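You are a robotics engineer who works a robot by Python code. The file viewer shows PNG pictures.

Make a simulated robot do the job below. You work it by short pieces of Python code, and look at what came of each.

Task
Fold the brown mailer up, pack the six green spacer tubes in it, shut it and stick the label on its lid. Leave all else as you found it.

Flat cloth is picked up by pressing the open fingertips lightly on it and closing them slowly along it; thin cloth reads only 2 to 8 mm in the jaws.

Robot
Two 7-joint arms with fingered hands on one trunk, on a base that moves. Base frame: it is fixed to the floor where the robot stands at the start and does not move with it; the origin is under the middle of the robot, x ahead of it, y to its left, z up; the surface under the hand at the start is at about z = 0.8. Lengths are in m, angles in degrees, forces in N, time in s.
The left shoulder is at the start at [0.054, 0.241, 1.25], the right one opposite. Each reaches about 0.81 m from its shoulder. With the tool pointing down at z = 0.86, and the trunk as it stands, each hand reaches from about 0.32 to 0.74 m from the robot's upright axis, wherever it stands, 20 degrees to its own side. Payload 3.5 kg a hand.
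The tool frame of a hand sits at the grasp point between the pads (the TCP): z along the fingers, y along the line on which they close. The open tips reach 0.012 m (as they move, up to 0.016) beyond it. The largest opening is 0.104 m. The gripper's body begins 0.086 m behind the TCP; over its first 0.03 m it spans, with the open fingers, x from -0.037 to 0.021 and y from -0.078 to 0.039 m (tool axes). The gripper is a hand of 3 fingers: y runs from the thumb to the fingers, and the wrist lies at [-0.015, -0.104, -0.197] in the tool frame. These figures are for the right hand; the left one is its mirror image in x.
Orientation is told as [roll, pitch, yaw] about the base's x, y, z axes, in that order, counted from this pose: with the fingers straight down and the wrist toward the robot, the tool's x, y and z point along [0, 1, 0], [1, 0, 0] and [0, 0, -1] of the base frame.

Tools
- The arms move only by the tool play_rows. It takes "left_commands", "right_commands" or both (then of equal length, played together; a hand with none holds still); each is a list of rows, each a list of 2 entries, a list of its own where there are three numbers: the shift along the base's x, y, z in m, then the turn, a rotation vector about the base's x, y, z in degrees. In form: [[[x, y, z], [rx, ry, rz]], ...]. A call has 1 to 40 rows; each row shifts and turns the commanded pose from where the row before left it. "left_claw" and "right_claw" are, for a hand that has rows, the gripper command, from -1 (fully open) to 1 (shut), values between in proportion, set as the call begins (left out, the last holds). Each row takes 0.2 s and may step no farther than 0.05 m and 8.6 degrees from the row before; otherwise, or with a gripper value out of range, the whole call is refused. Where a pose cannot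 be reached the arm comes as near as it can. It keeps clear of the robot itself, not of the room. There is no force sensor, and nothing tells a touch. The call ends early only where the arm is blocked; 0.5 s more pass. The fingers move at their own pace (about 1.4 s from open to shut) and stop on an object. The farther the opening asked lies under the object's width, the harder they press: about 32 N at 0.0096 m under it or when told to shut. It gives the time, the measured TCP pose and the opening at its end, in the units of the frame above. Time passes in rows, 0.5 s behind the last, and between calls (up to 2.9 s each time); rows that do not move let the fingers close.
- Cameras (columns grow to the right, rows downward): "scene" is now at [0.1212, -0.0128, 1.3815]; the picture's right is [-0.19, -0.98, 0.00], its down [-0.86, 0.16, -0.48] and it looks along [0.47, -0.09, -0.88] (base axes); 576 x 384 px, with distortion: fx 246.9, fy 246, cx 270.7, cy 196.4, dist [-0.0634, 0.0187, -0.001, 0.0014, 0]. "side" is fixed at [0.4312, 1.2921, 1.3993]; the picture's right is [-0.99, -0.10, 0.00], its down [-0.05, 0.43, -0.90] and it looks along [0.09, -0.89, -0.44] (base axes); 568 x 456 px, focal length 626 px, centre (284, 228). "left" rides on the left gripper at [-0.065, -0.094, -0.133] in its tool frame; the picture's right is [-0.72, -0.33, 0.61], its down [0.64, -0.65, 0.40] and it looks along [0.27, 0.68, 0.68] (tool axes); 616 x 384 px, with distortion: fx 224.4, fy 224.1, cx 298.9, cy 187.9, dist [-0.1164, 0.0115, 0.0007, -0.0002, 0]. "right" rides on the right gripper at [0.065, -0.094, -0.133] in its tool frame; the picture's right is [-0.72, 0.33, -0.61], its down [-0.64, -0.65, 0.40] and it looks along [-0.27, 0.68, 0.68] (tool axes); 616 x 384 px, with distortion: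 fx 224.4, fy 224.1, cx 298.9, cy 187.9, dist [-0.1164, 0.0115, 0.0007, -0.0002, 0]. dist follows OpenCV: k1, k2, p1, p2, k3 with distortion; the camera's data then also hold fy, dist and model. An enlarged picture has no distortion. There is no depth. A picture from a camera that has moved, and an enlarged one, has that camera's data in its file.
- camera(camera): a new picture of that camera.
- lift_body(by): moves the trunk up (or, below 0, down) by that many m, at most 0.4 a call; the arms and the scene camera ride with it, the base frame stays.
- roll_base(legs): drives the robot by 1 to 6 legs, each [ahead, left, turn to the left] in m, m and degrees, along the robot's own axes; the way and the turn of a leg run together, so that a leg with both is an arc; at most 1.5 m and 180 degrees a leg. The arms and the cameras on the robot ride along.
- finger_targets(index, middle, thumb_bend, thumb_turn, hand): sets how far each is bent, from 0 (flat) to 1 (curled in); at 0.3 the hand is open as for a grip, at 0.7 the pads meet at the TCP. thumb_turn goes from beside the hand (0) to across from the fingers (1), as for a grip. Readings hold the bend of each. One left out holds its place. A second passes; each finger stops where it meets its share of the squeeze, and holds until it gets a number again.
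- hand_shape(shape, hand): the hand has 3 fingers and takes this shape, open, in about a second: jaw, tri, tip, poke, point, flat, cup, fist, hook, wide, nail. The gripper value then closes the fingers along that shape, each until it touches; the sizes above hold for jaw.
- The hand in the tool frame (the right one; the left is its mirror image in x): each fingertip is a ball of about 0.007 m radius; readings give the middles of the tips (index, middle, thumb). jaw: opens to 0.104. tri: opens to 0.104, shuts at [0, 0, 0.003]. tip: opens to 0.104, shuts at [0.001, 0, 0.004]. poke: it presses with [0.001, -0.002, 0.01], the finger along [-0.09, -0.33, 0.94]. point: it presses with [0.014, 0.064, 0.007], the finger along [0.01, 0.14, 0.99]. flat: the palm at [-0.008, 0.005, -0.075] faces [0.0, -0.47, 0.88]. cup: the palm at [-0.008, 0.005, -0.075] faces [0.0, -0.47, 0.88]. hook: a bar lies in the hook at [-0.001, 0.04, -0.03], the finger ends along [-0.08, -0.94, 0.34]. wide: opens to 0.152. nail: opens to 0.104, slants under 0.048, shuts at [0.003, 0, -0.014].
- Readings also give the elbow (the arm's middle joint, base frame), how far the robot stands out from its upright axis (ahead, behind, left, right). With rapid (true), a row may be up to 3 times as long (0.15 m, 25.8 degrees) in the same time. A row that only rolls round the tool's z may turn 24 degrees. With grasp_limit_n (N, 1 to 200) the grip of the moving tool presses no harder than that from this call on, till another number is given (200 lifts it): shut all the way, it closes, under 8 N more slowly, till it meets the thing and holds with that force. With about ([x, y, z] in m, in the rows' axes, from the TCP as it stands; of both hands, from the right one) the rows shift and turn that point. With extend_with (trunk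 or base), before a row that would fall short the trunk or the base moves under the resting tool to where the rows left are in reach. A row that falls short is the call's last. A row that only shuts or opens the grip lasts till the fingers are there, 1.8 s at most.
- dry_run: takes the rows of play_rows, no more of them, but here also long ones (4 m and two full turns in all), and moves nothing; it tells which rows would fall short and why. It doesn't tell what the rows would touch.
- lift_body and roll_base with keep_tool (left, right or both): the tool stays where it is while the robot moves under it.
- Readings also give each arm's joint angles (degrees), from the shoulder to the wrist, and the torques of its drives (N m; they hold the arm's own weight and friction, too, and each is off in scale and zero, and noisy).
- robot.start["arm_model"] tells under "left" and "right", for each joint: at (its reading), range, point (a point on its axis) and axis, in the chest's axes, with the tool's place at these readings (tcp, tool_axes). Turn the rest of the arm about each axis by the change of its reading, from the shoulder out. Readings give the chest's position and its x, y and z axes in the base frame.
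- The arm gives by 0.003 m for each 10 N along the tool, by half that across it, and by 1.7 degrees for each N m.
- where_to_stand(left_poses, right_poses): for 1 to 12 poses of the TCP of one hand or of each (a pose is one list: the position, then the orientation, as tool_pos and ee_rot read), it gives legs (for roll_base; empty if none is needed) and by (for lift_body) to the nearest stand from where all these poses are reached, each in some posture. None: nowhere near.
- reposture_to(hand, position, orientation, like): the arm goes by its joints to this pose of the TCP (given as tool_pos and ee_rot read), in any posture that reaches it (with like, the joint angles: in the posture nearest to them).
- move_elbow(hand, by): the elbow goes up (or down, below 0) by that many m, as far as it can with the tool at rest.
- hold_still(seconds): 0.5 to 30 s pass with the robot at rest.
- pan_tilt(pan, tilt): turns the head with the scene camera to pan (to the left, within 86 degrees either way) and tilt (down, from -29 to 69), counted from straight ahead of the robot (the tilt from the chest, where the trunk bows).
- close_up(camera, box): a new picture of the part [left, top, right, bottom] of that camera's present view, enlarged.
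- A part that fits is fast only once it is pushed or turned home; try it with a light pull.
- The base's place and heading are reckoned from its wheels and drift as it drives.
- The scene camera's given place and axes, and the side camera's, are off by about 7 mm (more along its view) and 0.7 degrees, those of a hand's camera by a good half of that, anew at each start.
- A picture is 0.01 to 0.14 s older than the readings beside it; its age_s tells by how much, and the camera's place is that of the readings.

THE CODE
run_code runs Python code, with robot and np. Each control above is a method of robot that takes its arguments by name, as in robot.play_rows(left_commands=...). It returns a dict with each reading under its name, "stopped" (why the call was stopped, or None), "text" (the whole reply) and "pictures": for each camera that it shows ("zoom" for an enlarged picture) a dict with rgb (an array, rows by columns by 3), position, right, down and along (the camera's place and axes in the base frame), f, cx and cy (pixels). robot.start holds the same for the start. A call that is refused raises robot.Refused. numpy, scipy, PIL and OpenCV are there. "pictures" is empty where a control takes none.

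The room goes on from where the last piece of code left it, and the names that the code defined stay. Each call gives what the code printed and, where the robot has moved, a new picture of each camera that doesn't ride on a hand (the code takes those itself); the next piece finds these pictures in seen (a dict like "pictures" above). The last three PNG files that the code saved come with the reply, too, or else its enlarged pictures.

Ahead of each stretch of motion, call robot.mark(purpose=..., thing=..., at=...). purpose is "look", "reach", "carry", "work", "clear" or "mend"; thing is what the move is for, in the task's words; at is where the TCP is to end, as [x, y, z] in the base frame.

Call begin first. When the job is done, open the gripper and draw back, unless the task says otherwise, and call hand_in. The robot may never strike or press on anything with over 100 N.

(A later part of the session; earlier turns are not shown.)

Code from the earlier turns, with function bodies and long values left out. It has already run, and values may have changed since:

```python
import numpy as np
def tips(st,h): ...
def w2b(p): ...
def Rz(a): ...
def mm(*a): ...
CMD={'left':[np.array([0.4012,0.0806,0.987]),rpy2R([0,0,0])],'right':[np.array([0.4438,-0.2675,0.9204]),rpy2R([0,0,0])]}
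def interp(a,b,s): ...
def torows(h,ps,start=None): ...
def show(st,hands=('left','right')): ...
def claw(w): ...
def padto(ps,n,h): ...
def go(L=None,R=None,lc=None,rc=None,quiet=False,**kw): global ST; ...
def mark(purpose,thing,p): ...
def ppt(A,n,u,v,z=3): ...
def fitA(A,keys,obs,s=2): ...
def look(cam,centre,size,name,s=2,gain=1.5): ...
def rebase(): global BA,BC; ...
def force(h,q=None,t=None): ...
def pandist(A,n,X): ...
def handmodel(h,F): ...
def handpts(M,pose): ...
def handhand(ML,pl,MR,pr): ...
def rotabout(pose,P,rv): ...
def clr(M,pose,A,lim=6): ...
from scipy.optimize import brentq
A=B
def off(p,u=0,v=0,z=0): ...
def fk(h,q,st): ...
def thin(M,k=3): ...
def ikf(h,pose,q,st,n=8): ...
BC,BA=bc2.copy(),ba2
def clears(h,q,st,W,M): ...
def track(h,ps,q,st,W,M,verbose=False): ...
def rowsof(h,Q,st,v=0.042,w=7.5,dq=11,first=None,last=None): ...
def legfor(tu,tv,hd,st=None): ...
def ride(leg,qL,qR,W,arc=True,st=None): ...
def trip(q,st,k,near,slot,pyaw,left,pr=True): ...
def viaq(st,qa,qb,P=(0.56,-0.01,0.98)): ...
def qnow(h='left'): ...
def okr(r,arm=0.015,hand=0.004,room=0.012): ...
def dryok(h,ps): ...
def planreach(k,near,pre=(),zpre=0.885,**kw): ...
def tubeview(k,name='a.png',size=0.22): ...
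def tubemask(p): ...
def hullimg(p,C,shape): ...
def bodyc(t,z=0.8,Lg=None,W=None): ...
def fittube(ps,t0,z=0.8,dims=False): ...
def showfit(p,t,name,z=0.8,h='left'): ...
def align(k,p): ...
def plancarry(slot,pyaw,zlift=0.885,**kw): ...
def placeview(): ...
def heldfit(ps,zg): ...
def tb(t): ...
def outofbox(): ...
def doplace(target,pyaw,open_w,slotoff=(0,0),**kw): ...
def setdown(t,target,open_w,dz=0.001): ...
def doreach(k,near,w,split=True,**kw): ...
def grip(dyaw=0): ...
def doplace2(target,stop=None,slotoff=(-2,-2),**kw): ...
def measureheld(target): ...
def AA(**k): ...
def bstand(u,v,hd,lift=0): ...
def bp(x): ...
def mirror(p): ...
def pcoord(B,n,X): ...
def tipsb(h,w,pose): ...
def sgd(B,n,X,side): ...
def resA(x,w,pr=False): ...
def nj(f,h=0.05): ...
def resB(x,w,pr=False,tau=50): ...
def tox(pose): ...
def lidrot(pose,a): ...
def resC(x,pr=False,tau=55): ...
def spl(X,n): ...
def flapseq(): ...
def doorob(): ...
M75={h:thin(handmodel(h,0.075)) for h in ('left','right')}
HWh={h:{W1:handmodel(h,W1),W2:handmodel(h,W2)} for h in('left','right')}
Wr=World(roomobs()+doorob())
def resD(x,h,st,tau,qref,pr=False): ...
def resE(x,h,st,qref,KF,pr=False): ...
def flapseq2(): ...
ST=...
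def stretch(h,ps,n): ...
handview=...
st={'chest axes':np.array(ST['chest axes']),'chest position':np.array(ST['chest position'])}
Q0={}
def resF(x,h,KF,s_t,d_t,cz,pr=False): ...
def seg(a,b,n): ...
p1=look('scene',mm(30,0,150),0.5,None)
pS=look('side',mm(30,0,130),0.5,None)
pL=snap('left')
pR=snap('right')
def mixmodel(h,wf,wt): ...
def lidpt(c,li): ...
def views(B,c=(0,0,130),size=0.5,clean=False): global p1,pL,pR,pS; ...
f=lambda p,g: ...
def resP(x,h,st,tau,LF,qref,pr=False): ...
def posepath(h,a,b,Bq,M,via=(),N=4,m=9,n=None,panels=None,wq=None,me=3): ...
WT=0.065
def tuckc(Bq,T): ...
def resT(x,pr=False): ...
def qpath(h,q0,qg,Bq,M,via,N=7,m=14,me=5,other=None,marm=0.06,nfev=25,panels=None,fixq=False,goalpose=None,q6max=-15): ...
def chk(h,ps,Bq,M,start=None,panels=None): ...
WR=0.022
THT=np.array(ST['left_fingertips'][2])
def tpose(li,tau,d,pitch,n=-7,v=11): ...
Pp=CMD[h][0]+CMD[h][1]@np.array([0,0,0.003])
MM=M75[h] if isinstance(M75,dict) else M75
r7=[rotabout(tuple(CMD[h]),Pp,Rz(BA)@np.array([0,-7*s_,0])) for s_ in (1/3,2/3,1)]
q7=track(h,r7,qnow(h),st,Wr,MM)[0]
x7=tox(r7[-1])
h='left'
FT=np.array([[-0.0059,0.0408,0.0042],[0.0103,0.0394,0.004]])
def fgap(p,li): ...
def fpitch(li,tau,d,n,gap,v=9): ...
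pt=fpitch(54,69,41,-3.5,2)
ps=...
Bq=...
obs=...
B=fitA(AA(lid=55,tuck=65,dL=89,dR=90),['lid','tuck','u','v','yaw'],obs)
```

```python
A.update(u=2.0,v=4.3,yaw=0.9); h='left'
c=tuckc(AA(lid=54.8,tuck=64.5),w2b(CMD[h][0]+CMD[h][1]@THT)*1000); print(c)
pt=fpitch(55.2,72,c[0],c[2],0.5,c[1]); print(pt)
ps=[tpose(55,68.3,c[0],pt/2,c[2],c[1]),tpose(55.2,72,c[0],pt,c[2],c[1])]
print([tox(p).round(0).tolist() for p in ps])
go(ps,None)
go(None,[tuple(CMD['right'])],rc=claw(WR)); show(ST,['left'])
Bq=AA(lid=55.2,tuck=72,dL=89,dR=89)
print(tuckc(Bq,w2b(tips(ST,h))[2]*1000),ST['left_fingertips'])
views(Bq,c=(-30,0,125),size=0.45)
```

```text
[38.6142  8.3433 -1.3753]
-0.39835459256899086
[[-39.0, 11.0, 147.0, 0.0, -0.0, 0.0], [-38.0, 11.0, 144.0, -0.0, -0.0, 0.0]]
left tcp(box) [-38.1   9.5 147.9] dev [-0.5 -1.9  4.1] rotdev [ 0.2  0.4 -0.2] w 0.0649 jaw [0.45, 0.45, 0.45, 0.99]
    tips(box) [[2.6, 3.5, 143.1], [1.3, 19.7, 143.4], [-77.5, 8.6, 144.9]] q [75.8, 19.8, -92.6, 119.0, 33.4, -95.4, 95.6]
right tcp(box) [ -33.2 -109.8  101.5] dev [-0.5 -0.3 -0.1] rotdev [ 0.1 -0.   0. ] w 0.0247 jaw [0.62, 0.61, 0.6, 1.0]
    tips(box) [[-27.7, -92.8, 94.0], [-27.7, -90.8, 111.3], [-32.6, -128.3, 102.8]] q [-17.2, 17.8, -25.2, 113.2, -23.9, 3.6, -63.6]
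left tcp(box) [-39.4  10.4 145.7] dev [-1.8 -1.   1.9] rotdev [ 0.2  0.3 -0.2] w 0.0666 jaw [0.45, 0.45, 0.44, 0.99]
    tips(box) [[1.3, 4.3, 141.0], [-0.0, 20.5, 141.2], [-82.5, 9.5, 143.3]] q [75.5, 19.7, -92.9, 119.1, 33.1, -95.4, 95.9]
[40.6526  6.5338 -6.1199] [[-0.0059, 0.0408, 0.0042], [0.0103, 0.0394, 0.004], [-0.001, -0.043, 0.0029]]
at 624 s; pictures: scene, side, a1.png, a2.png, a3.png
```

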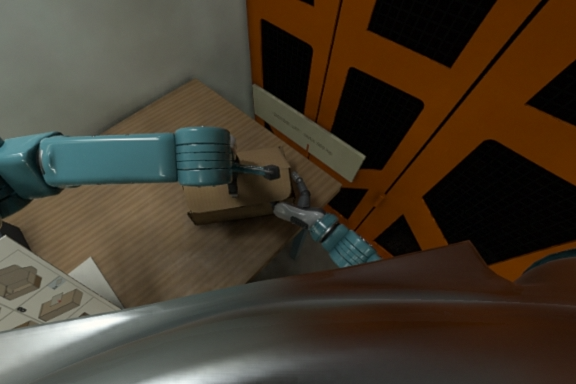

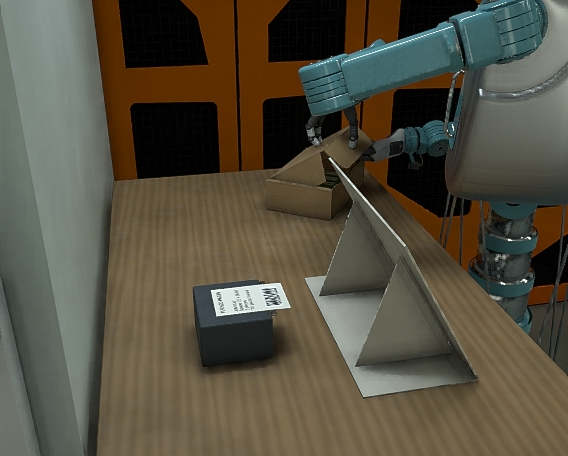

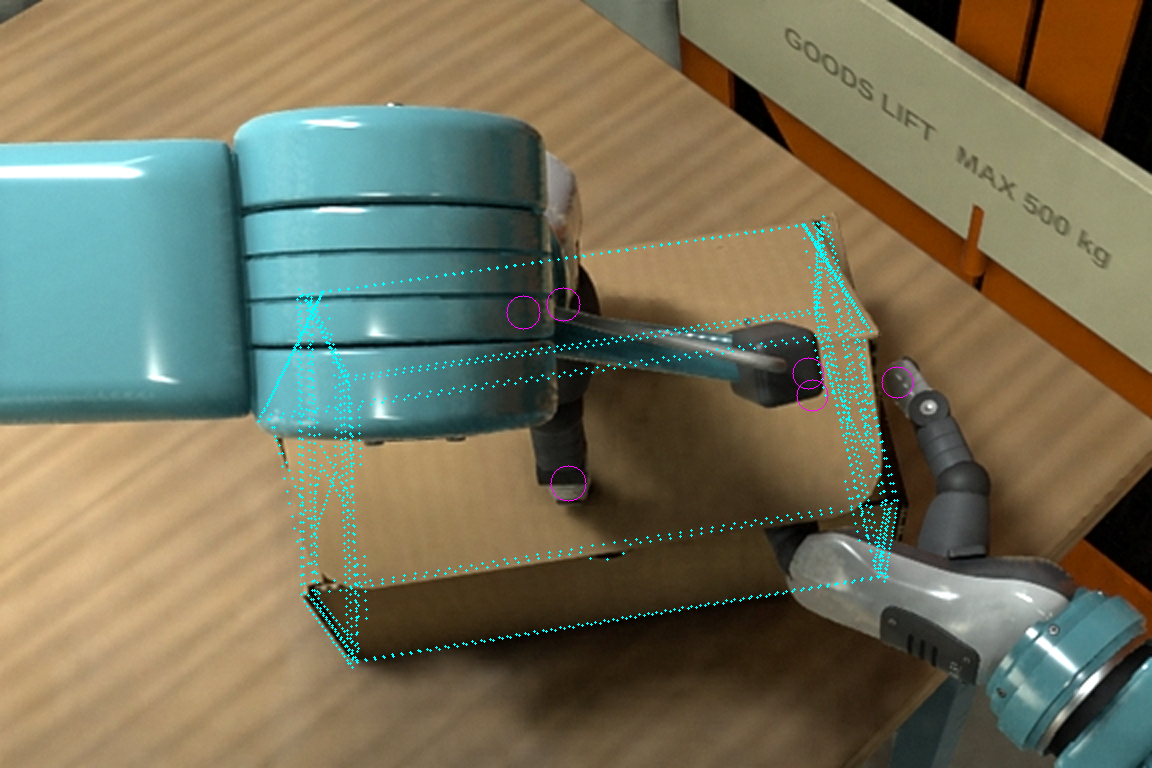

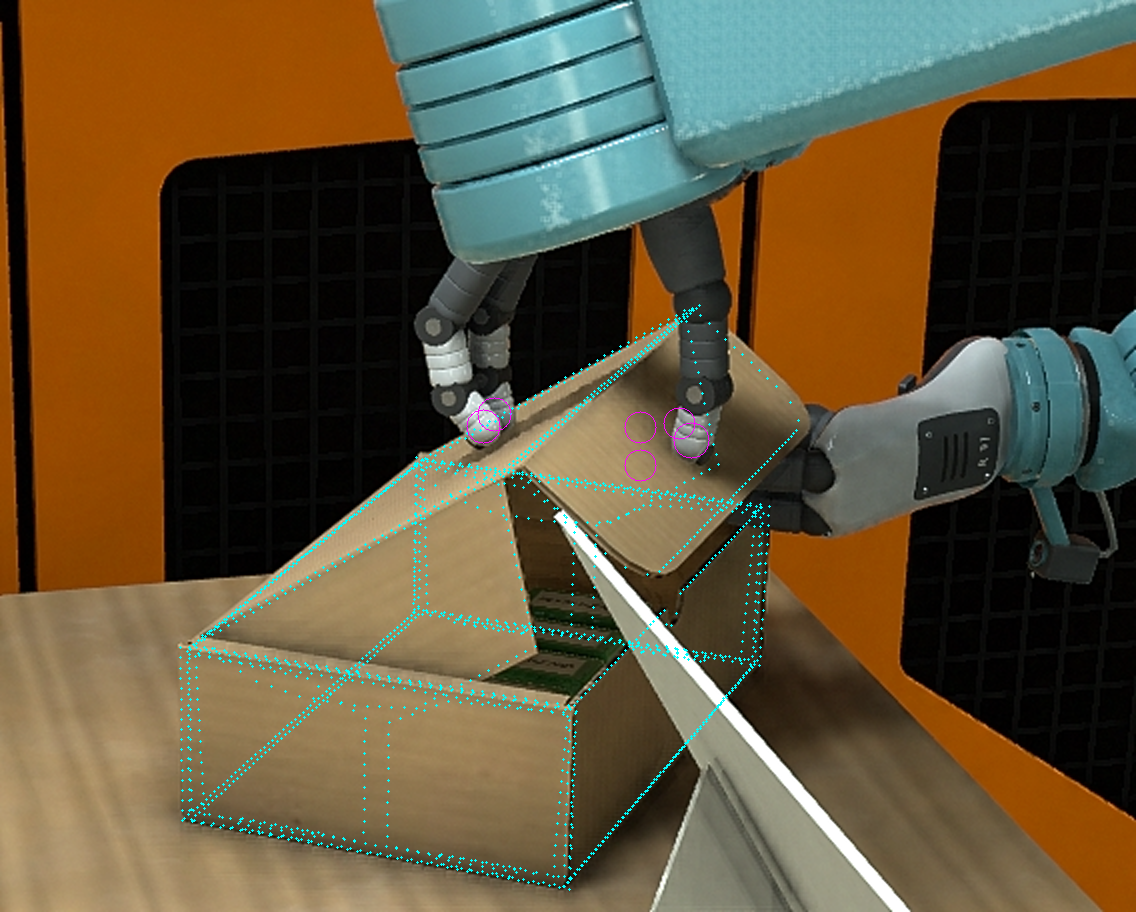

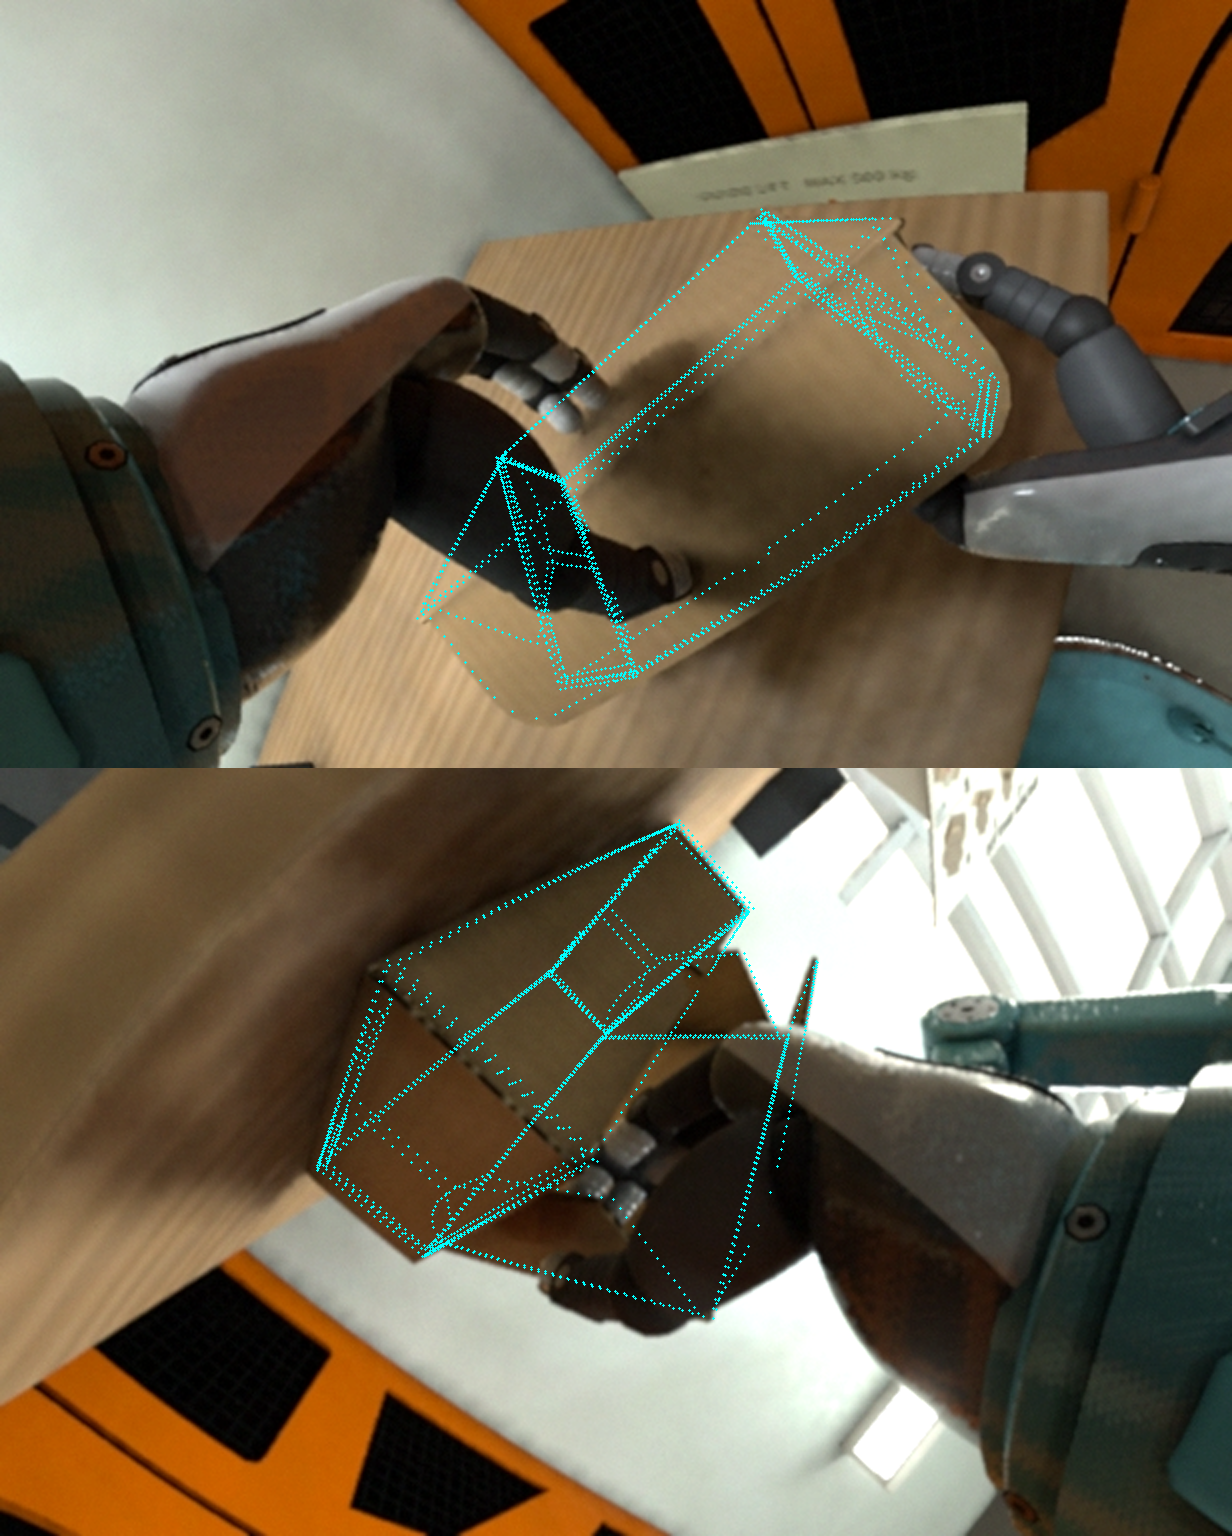

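```python
A.update(u=1.3,v=3.8,yaw=0.8); h='left'
c=tuckc(AA(lid=56,tuck=70),w2b(CMD[h][0]+CMD[h][1]@THT)*1000); print(c)
KK=[(56,78,38.5,-2,0),(56.2,86,38.5,-2.3,0),(56.5,94,38.3,-2.6,-0.5),(57,101,38,-3,-1),(58,107,38,-3.3,-1.5)]
psL=[tuple(CMD[h])]*3+[tpose(li,tau,d,fpitch(li,tau,d,n,g,c[1]),n,c[1]) for li,tau,d,n,g in KK]
print([tox(p).round(0).tolist() for p in psL[2:]])
psR=[bp(x) for x in [[-56,-111,101,86,-3,-91],[-81,-122,100,86,-3,-91],[-101,-148,102,87,-5,-90],[-108,-176,112,88,-7,-87],[-110,-192,130,89,-9,-83]]]
t=robot.dry_run(left_commands=torows('left',psL),right_commands=torows('right',padto(psR,len(psL),'right')))['text']; print(t[:60])
if t.startswith('every row'):
    mark('work','tuck flap of the lid',psL[-1][0])
    go(psL,psR)
    Bq=AA(lid=58,tuck=107,dL=89,dR=89)
    print(tuckc(Bq,w2b(tips(ST,h))[2]*1000),ST['left_fingertips'])
    views(Bq,c=(-30,0,110),size=0.42)
```

```text
[36.0814  8.6941 -0.8798]
[[-38.0, 11.0, 144.0, -0.0, -0.0, 0.0], [-37.0, 11.0, 140.0, -0.0, 1.0, 0.0], [-34.0, 11.0, 136.0, 0.0, 2.0, -0.0], [-30.0, 11.0, 133.0, -0.0, 2.0, 0.0], [-27.0, 12.0, 129.0, 0.0, 2.0, -0.0], [-25.0, 12.0, 125.0, 0.0, 2.0, -0.0]]
every row is in reach
left fingertips at the last pose, as n
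left tcp(box) [-26.6  11.2 128.3] dev [-2.  -0.3  3.3] rotdev [ 0.2  0.3 -0.3] w 0.065 jaw [0.48, 0.47, 0.43, 0.99]
    tips(box) [[9.8, 5.6, 125.1], [10.9, 22.4, 126.2], [-67.9, 11.2, 124.0]] q [75.0, 19.6, -96.2, 116.7, 28.4, -92.2, 96.9]
right tcp(box) [-108.9 -190.4  131.5] dev [1.1 1.6 1.5] rotdev [-0.1 -0.2 -0.1] w 0.0208 jaw [0.62, 0.61, 0.63, 1.0]
    tips(box) [[-105.2, -174.0, 121.8], [-103.4, -171.3, 138.8], [-106.4, -209.5, 134.0]] q [-37.2, 37.7, -14.7, 134.0, -19.7, -2.9, -57.6]
[35.0858  8.3325 -7.3426] [[-0.0055, 0.0363, 0.0045], [0.0113, 0.0373, 0.0034], [-0.0003, -0.0415, 0.0029]]
at 627 s; pictures: scene, side, a1.png, a2.png, a3.png
```

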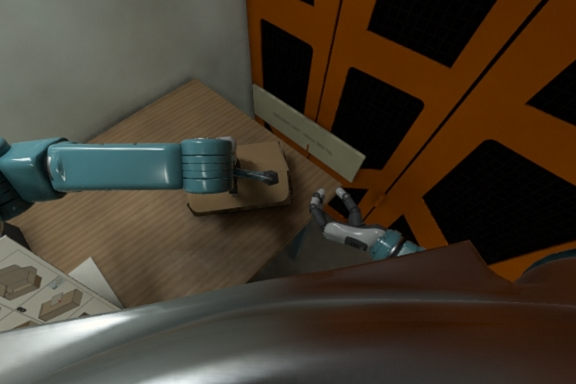

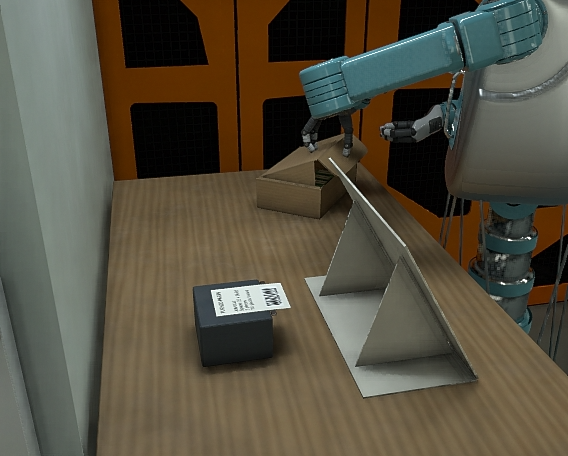

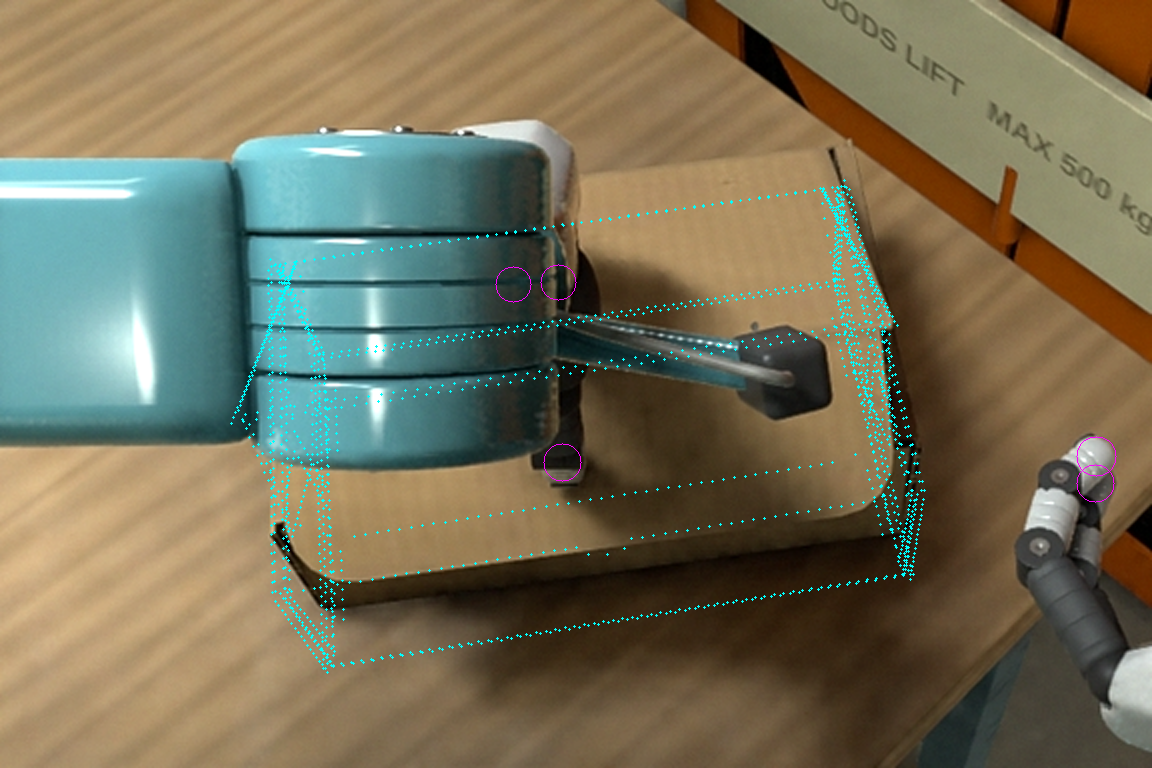

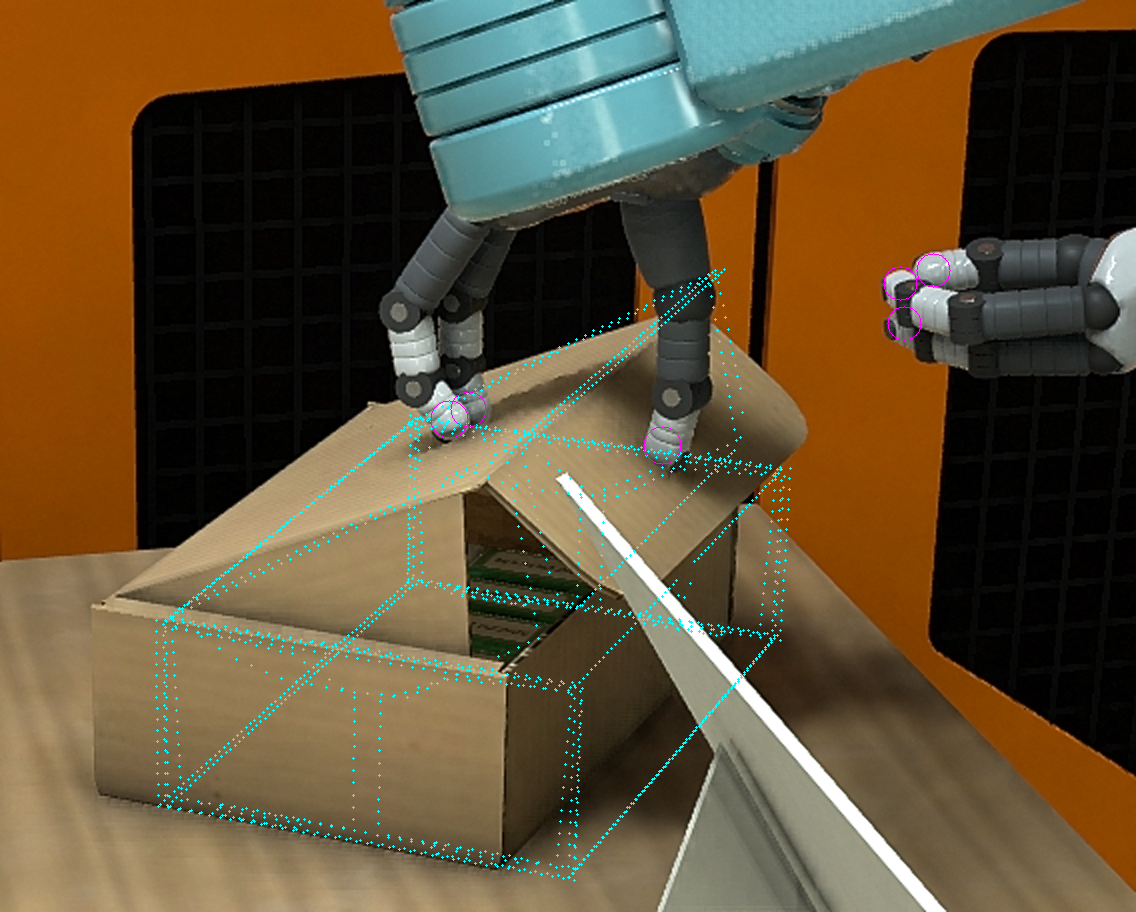

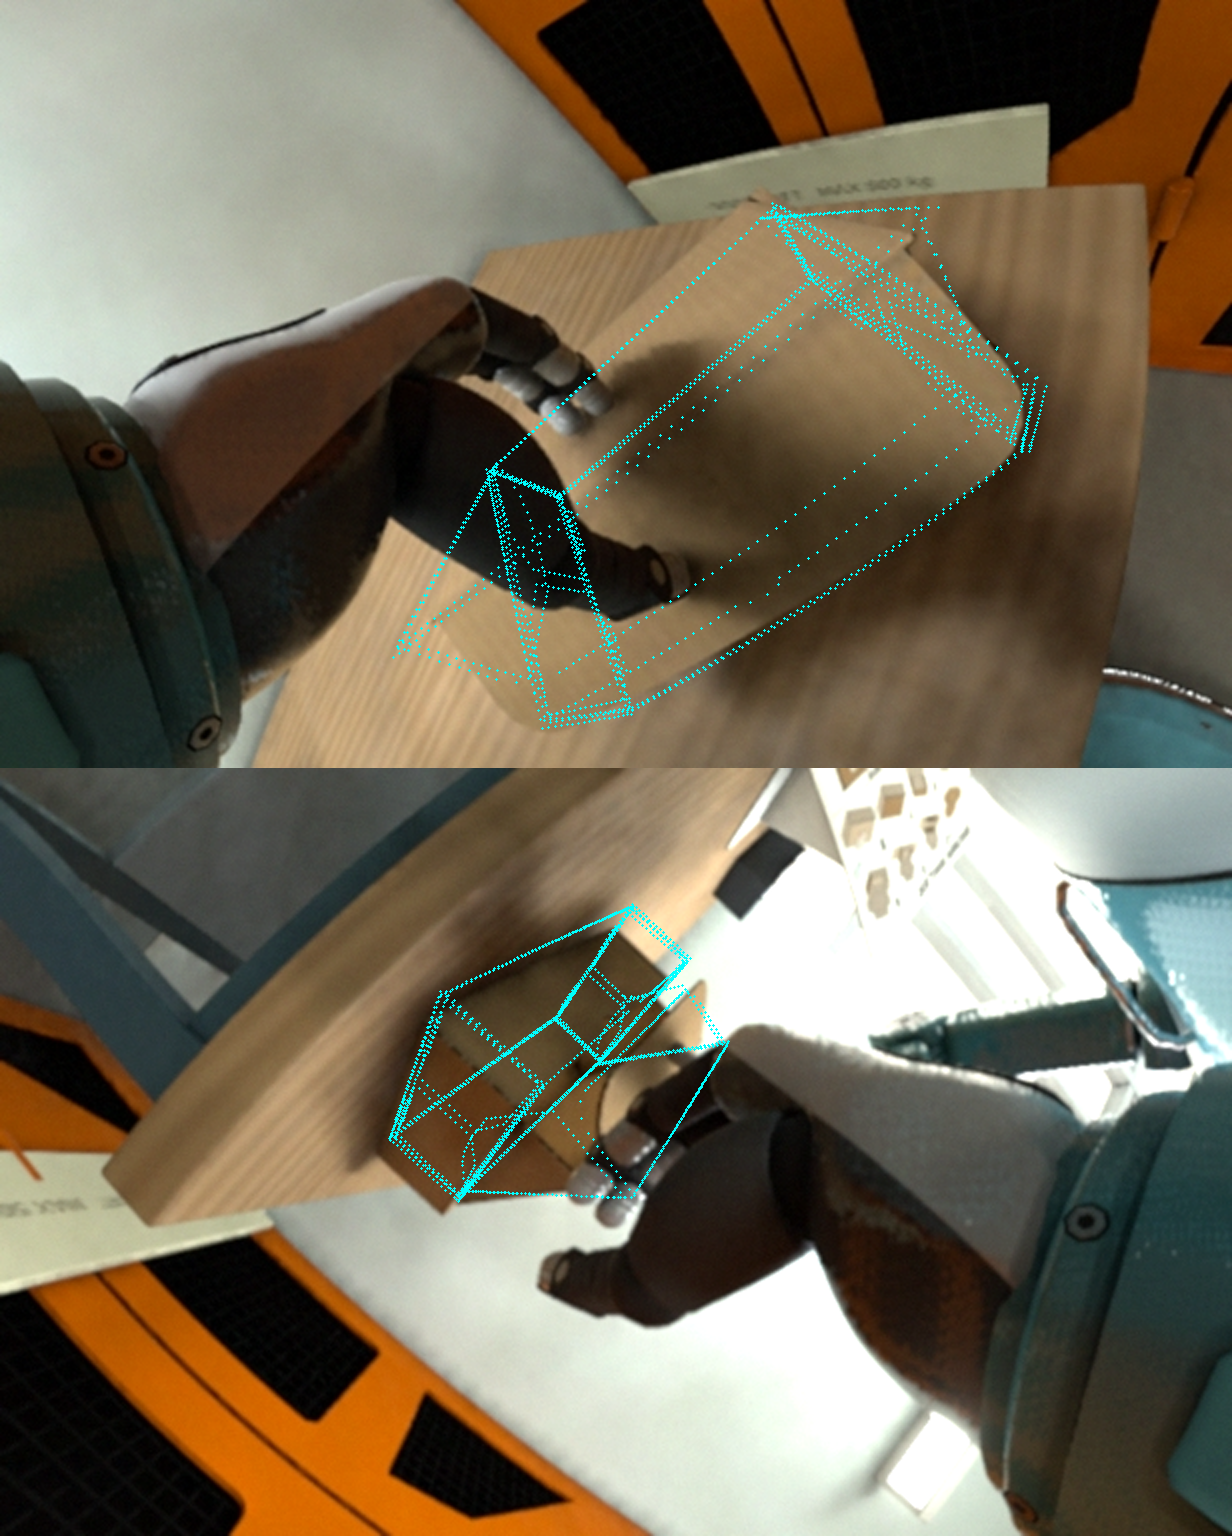

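```python
obs=[(pS,'tuck',(372,-90),(806,436)),(pS,'tuck',(305.4,109.5),(484,485)),(pS,'dL',(299,114.3),(464,492)),
(pL,'lid',(305.4,-114.3),(912,238)),(pL,'lid',(305.4,114.3),(432,622)),(p1,'lid',(305.4,-114.3),(890,325)),(p1,'tuck',(372,90),(340,581)),(pR,'tuck',(372,90),(698,215)),
(pS,'oL',(-80.5,125.5),(502,862)),(pS,'oL',(80.5,125.5),(100,795)),(pS,'oL',(-80.5,198.3),(505,675)),(pS,'oL',(80.5,198.3),(93,605)),(p1,'oL',(-80.5,198.3),(270,535)),(p1,'oR',(80.5,-198.3),(850,141))]
B=fitA(AA(lid=66,tuck=65,dL=89,dR=89,u=28),['lid','tuck','u','v','yaw'],obs)
print(tuckc(B,w2b(tips(ST,'left'))[2]*1000), pcoord(B,'lid',w2b(tips(ST,'left'))[:2]*1000), force('left'))
print('tip',ppt(B,'tuck',372,0,1.5),'crease',ppt(B,'tuck',305.4,0,1.5),'wall top',ppt(B,'F',-151.3,0,1.5))
handview(pS,'a2.png',B,gain=1.4); handview(p1,'a1.png',B,gain=1.8)
a=look('side',mm(-60,60,100),0.2,'a3.png',gain=2.0)
```

```text
{'lid': 65.6, 'tuck': 60.2, 'u': 24.6, 'v': 1.5, 'yaw': -0.8} res [3.6 3.1 2.2 2.  1.5 1.7 3.4 5.1 1.9 2.4 1.4 0.4 2.  2.2]
[33.5325  8.3732 -5.8869] [[258.0345   3.8552  -6.2416]
 [257.7744  20.661   -7.6372]] [-0.5  3.1 -1.1]
tip [-90.5598   3.108   98.6186] crease [-36.5483   2.3538 137.5768] wall top [-54.3923   2.603   73.8   ]
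at 627 s; pictures: a2.png, a1.png, a3.png
```

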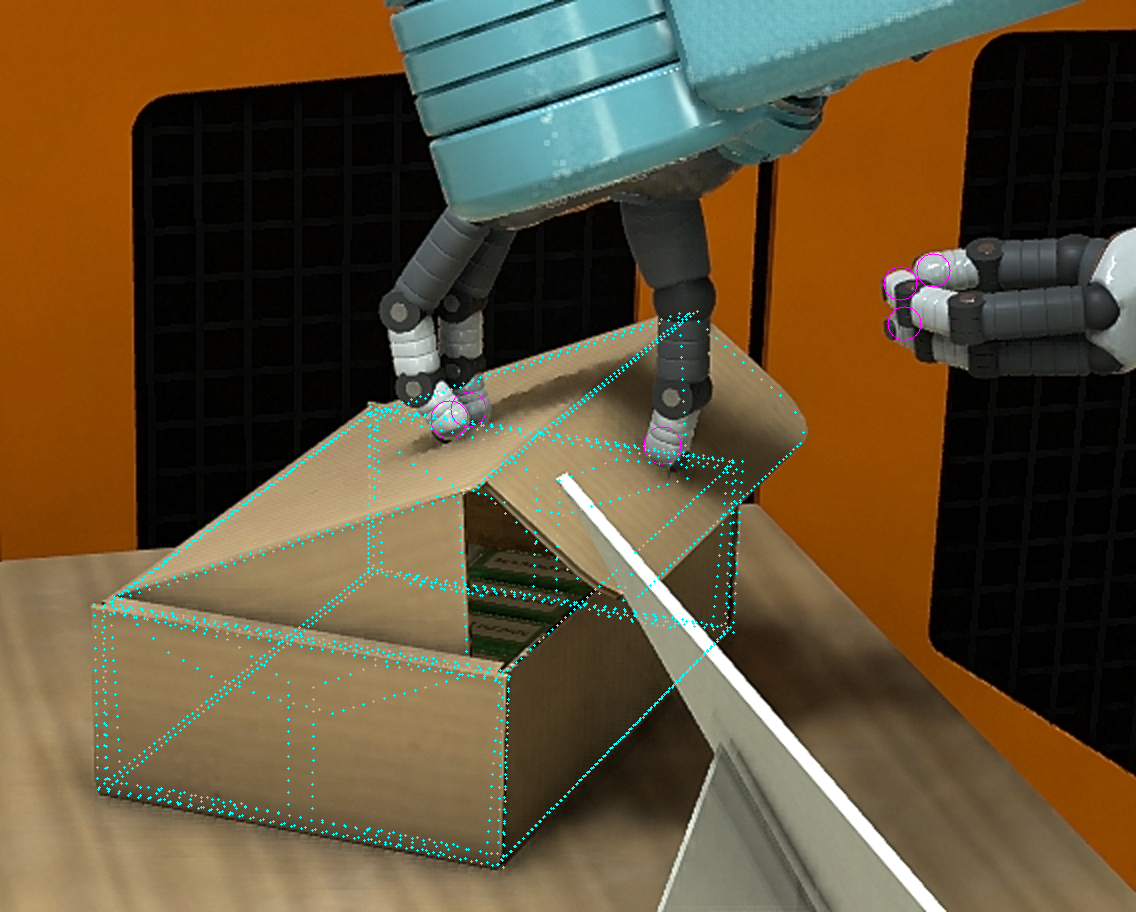

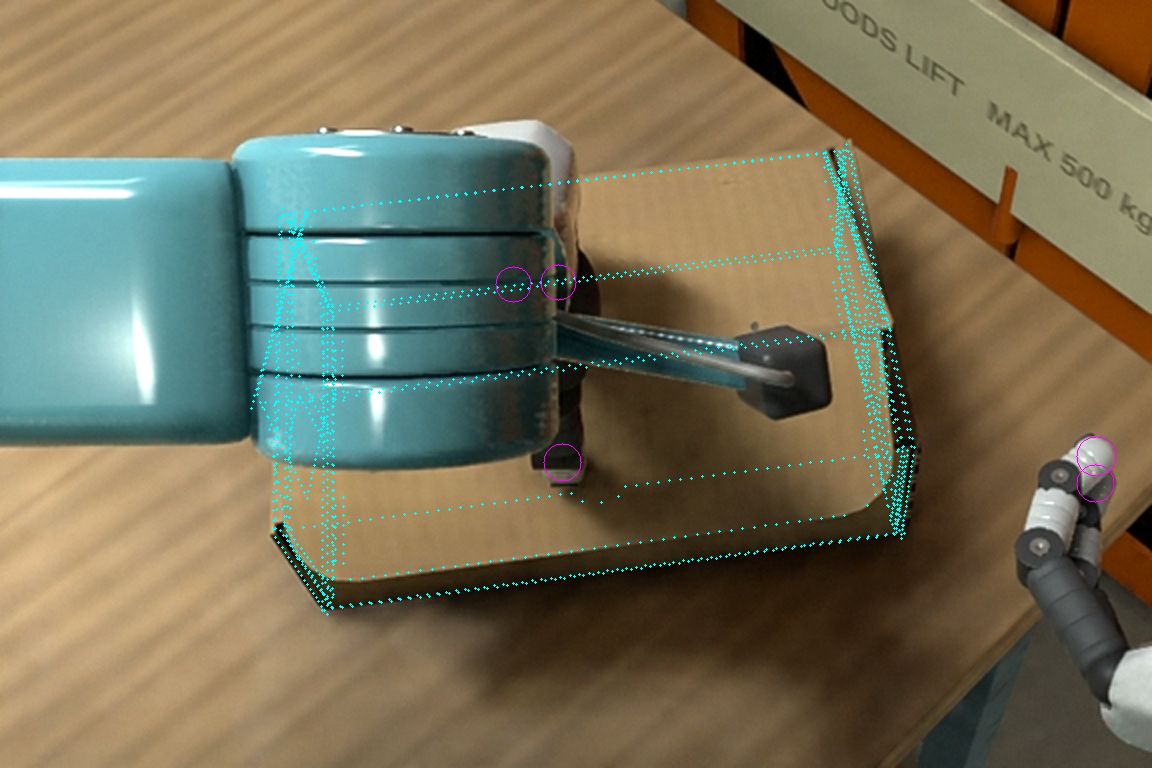

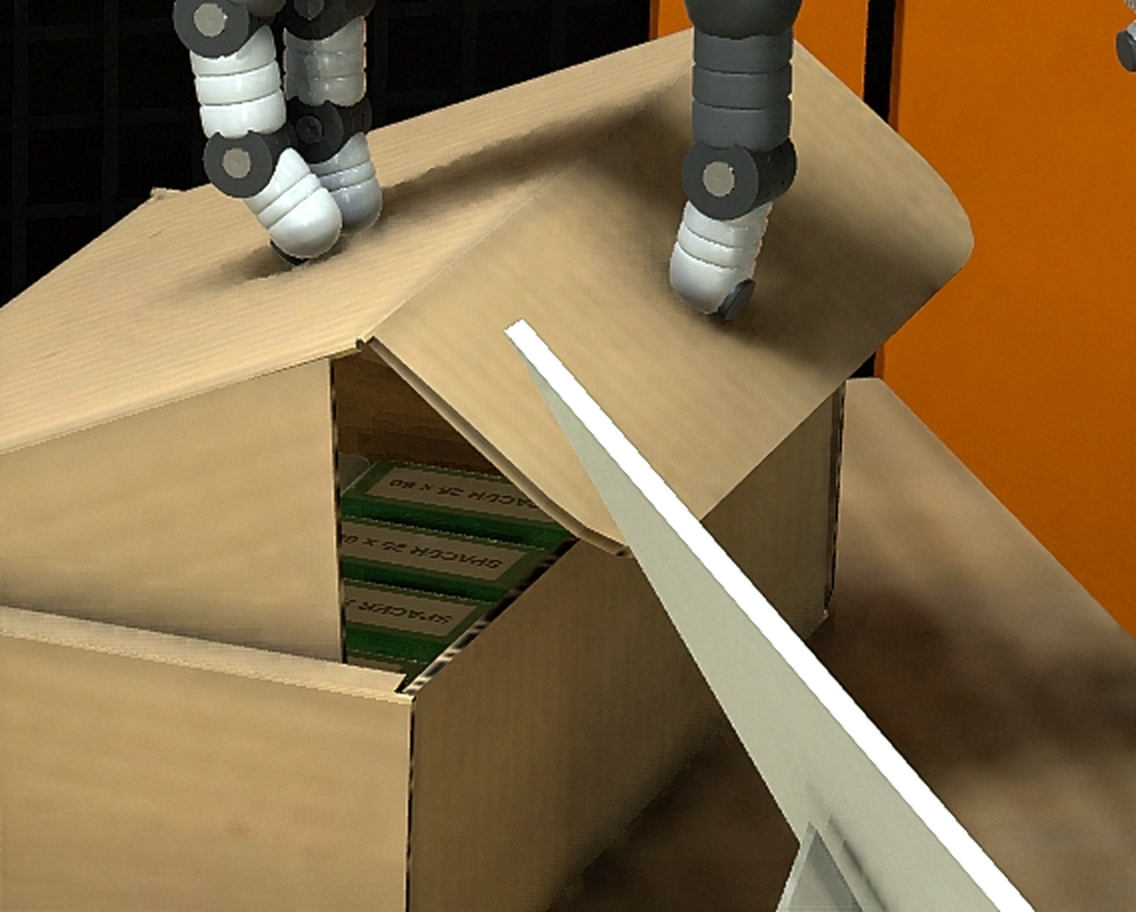

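```python
A.update(u=24.6,v=1.5,yaw=-0.8); rebase()
Bq=AA(lid=65.6,tuck=60,dL=89,dR=89); h='right'; WB=0.05; HWh[h][WB]=thin(handmodel(h,WB)); MB=handmodel(h,WB)
for hh in ('left','right'):
    q=qnow(hh)
    for _ in range(5): q,e=ikf(hh,CMD[hh],q,st)
    Q0[hh]=q; print(hh,tox(CMD[hh]).round(0),q.round(0))
def backpose(yaw,pitch,roll,z=56,v=5,gap=0):
    p=bp([100,v,z,yaw,pitch,roll])
    def g(du,part):
        X=handpts(MB,off(p,du)); m=np.isin(MB[0],part); return (np.minimum(pandist(Bq,'B',X[m]),pandist(Bq,'lid',X[m]))-MB[2][m]).min()
    du=brentq(lambda d:g(d,['index','middle','thumb'])-gap,-8,40); return off(p,du),g(du,['index','middle']),g(du,['thumb'])
MLp=thin(handmodel('left',WT),3)
for yaw,pitch,roll in ((85,0,-5),(85,0,-15),(85,-10,-10),(82,-5,-20),(85,5,-25)):
    p,g1,g2=backpose(yaw,pitch,roll); q=np.array([70,40,-60,60,70,-60,-40.])
    for _ in range(25): q,e=ikf(h,p,q,st)
    print(tox(p).round(0),round(g1,1),round(g2,1),q.round(0),round(e,1),handhand(MLp,CMD['left'],thin(MB),p),clears(h,q,st,Wr,thin(MB))[2].min().round(3))
```

```text
box at [ 0.5192 -0.1437] -18.7
left [-49.   9. 125.   1.   2.  -0.] [ 75.  20. -96. 117.  28. -92.  97.]
right [-132. -195.  130.   90.   -9.  -83.] [-38.  38. -14. 135. -20.  -3. -58.]
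[95.  5. 56. 85. -0. -5.] 0.3 0.0 [ 64.   5. -64.  47.  80. -56. -57.] 0.1 55.8 0.277
[ 99.   5.  56.  85.  -0. -15.] 0.0 0.1 [ 62.  11. -68.  61.  70. -48. -49.] 0.0 43.8 0.264
[ 98.   5.  56.  85. -10. -10.] -0.0 3.3 [ 67.   3. -70.  49.  70. -58. -48.] 0.1 42.6 0.291
[101.   5.  56.  82.  -5. -20.] 0.6 0.0 [ 63.  10. -73.  65.  58. -48. -37.] 0.0 34.8 0.264
[105.   5.  56.  85.   5. -25.] 2.7 0.0 [ 58.  16. -70.  70.  62. -37. -45.] 0.0 35.7 0.25
at 627 s; pictures: none, as the robot has not moved
```

```python
h='right'; BK=backpose(85,0,-15)[0]; preB=off(BK,14,-4,6); oth=(handpts(MLp,CMD['left']),MLp[2])
via=[]; q=Q0[h]
for p in [bp([-70,-200,135,90,-6,-68]),bp([20,-185,135,88,-3,-48]),bp([105,-120,110,86,0,-28]),bp([125,-40,75,85,0,-18]),preB]:
    for s_ in (.25,.5,.75,1): 
        for _ in range(4): q,e=ikf(h,interp(fk(h,q,st)[:2],p,s_),q,st)
    via.append(q); print(q.round(0),round(e,1))
QB=qpath(h,Q0[h],via[-1],Bq,HWh[h][WB],via[:-1],other=oth,goalpose=preB,m=28,me=10,panels=['lid','tuck','dR','sR','F','oR','B'],q6max=10)
WRp=rowsof(h,QB,st,v=0.04,first=tuple(CMD[h]),last=preB)+seg(preB,BK,2); print(len(WRp),chk(h,WRp,Bq,MB,panels=['lid','tuck','dR','sR','F','oR','B']),track(h,WRp,Q0[h],st,Wr,MM)[:2],dryok(h,WRp))
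print([handhand(MLp,CMD['left'],thin(MB),p) for p in WRp])
```

```text
[-14.  53. -24. 136.   2. -24. -47.] 0.0
[ 25.  51. -41. 122.  39. -43. -49.] 0.0
[ 48.  30. -47.  88.  60. -56. -56.] 0.0
[ 56.  12. -51.  63.  62. -57. -59.] 0.0
[ 57.   6. -52.  56.  61. -56. -57.] 0.1
[-132. -195.  130.   90.   -9.  -83.] [-38.  38. -14. 135. -20.  -3. -58.] box 54 arm 0.367 room 0.344 other 127
[ -83. -187.  141.   86.    4.  -74.] [-25.  40. -18. 134.  -7. -11. -47.] box 35 arm 0.332 room 0.322 other 103
[ -39. -181.  156.   80.   16.  -59.] [-10.  43. -20. 133.  10. -22. -35.] box 33 arm 0.289 room 0.304 other 95
[  -1. -149.  149.   77.   16.  -49.] [  7.  39. -29. 128.  19. -36. -34.] box 30 arm 0.267 room 0.308 other 90
[  35. -111.  138.   81.   10.  -45.] [ 23.  34. -38. 118.  28. -45. -39.] box 31 arm 0.248 room 0.315 other 54
[ 70. -73. 127.  85.   4. -38.] [ 38.  27. -45. 104.  39. -52. -45.] box 31 arm 0.241 room 0.323 other 32
[ 97. -35. 103.  85.   2. -28.] [ 47.  17. -48.  84.  48. -57. -50.] box 21 arm 0.258 room 0.336 other 39
[113.   1.  62.  85.   0. -15.] [ 55.   4. -48.  56.  58. -58. -58.] box 15 arm 0.286 room 0.349 other 58
16 [42, 36, 30, 28, 30, 33, 30, 31, 29, 30, 24, 19, 18, 15, 7, 0] (array([ 53.2131,   5.7634, -49.7196,  60.6947,  56.7033, -57.5288, -54.9538]), {'err': 0.097, 'arm': 0.239, 'hand': 0.293, 'room': 0.293, 'q4': 56.373, 'lim': 9.992, 'dq': 10.828, 'ka': 'door', 'kh': 'door', 'kr': 'door'}) True
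[114.4, 104.6, 98.2, 95.3, 95.5, 96.3, 80.4, 56.5, 39.0, 30.3, 35.6, 45.7, 52.8, 57.6, 50.6, 43.8]
at 627 s; pictures: scene, side
```

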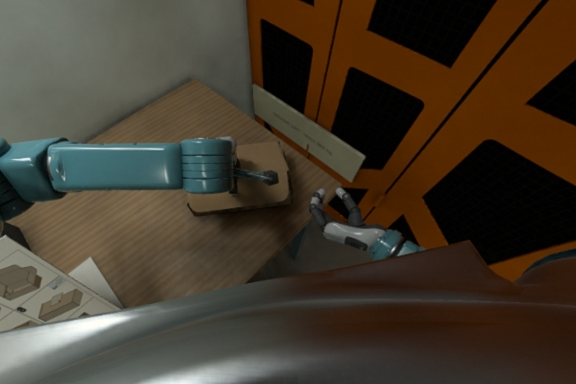

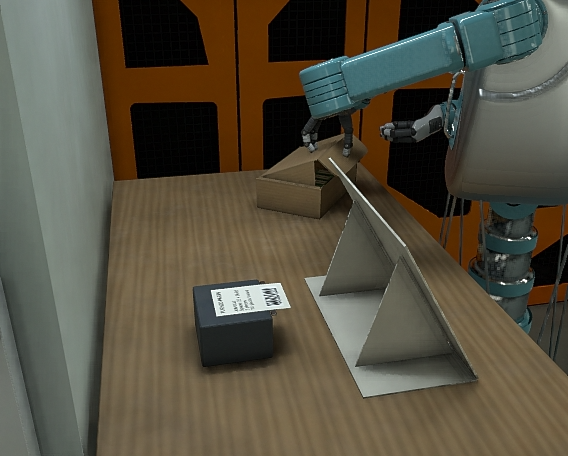

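```python
mark('mend','mailer (steady it from behind)',BK[0])
go(None,WRp,rc=claw(WB)); show(ST,['left'])
print(ST['right_fingertips'])
views(Bq,c=(10,0,100),size=0.45)
```

```text
right tcp(box) [100.3   4.8  57.9] dev [ 1.7 -0.2  1.9] rotdev [ 0.1 -0.  -0.2] w 0.0479 jaw [0.51, 0.5, 0.52, 1.0]
    tips(box) [[99.1, 37.1, 52.2], [114.1, 35.5, 56.6], [99.4, -27.8, 55.6]] q [53.3, 5.3, -49.1, 59.9, 56.5, -57.6, -55.5]
left tcp(box) [-50.    8.8 127.5] dev [-0.7 -0.5  2.5] rotdev [ 0.3  0.5 -0.2] w 0.0648 jaw [0.45, 0.45, 0.45, 0.99]
    tips(box) [[-10.2, 3.3, 124.1], [-10.7, 20.4, 125.5], [-89.9, 8.6, 123.3]] q [75.0, 19.8, -96.2, 116.6, 28.4, -92.0, 96.7]
[[0.0055, 0.032, 0.0045], [-0.0102, 0.0318, 0.0041], [-0.0014, -0.0326, 0.0027]]
at 630 s; pictures: scene, side, a1.png, a2.png, a3.png
```

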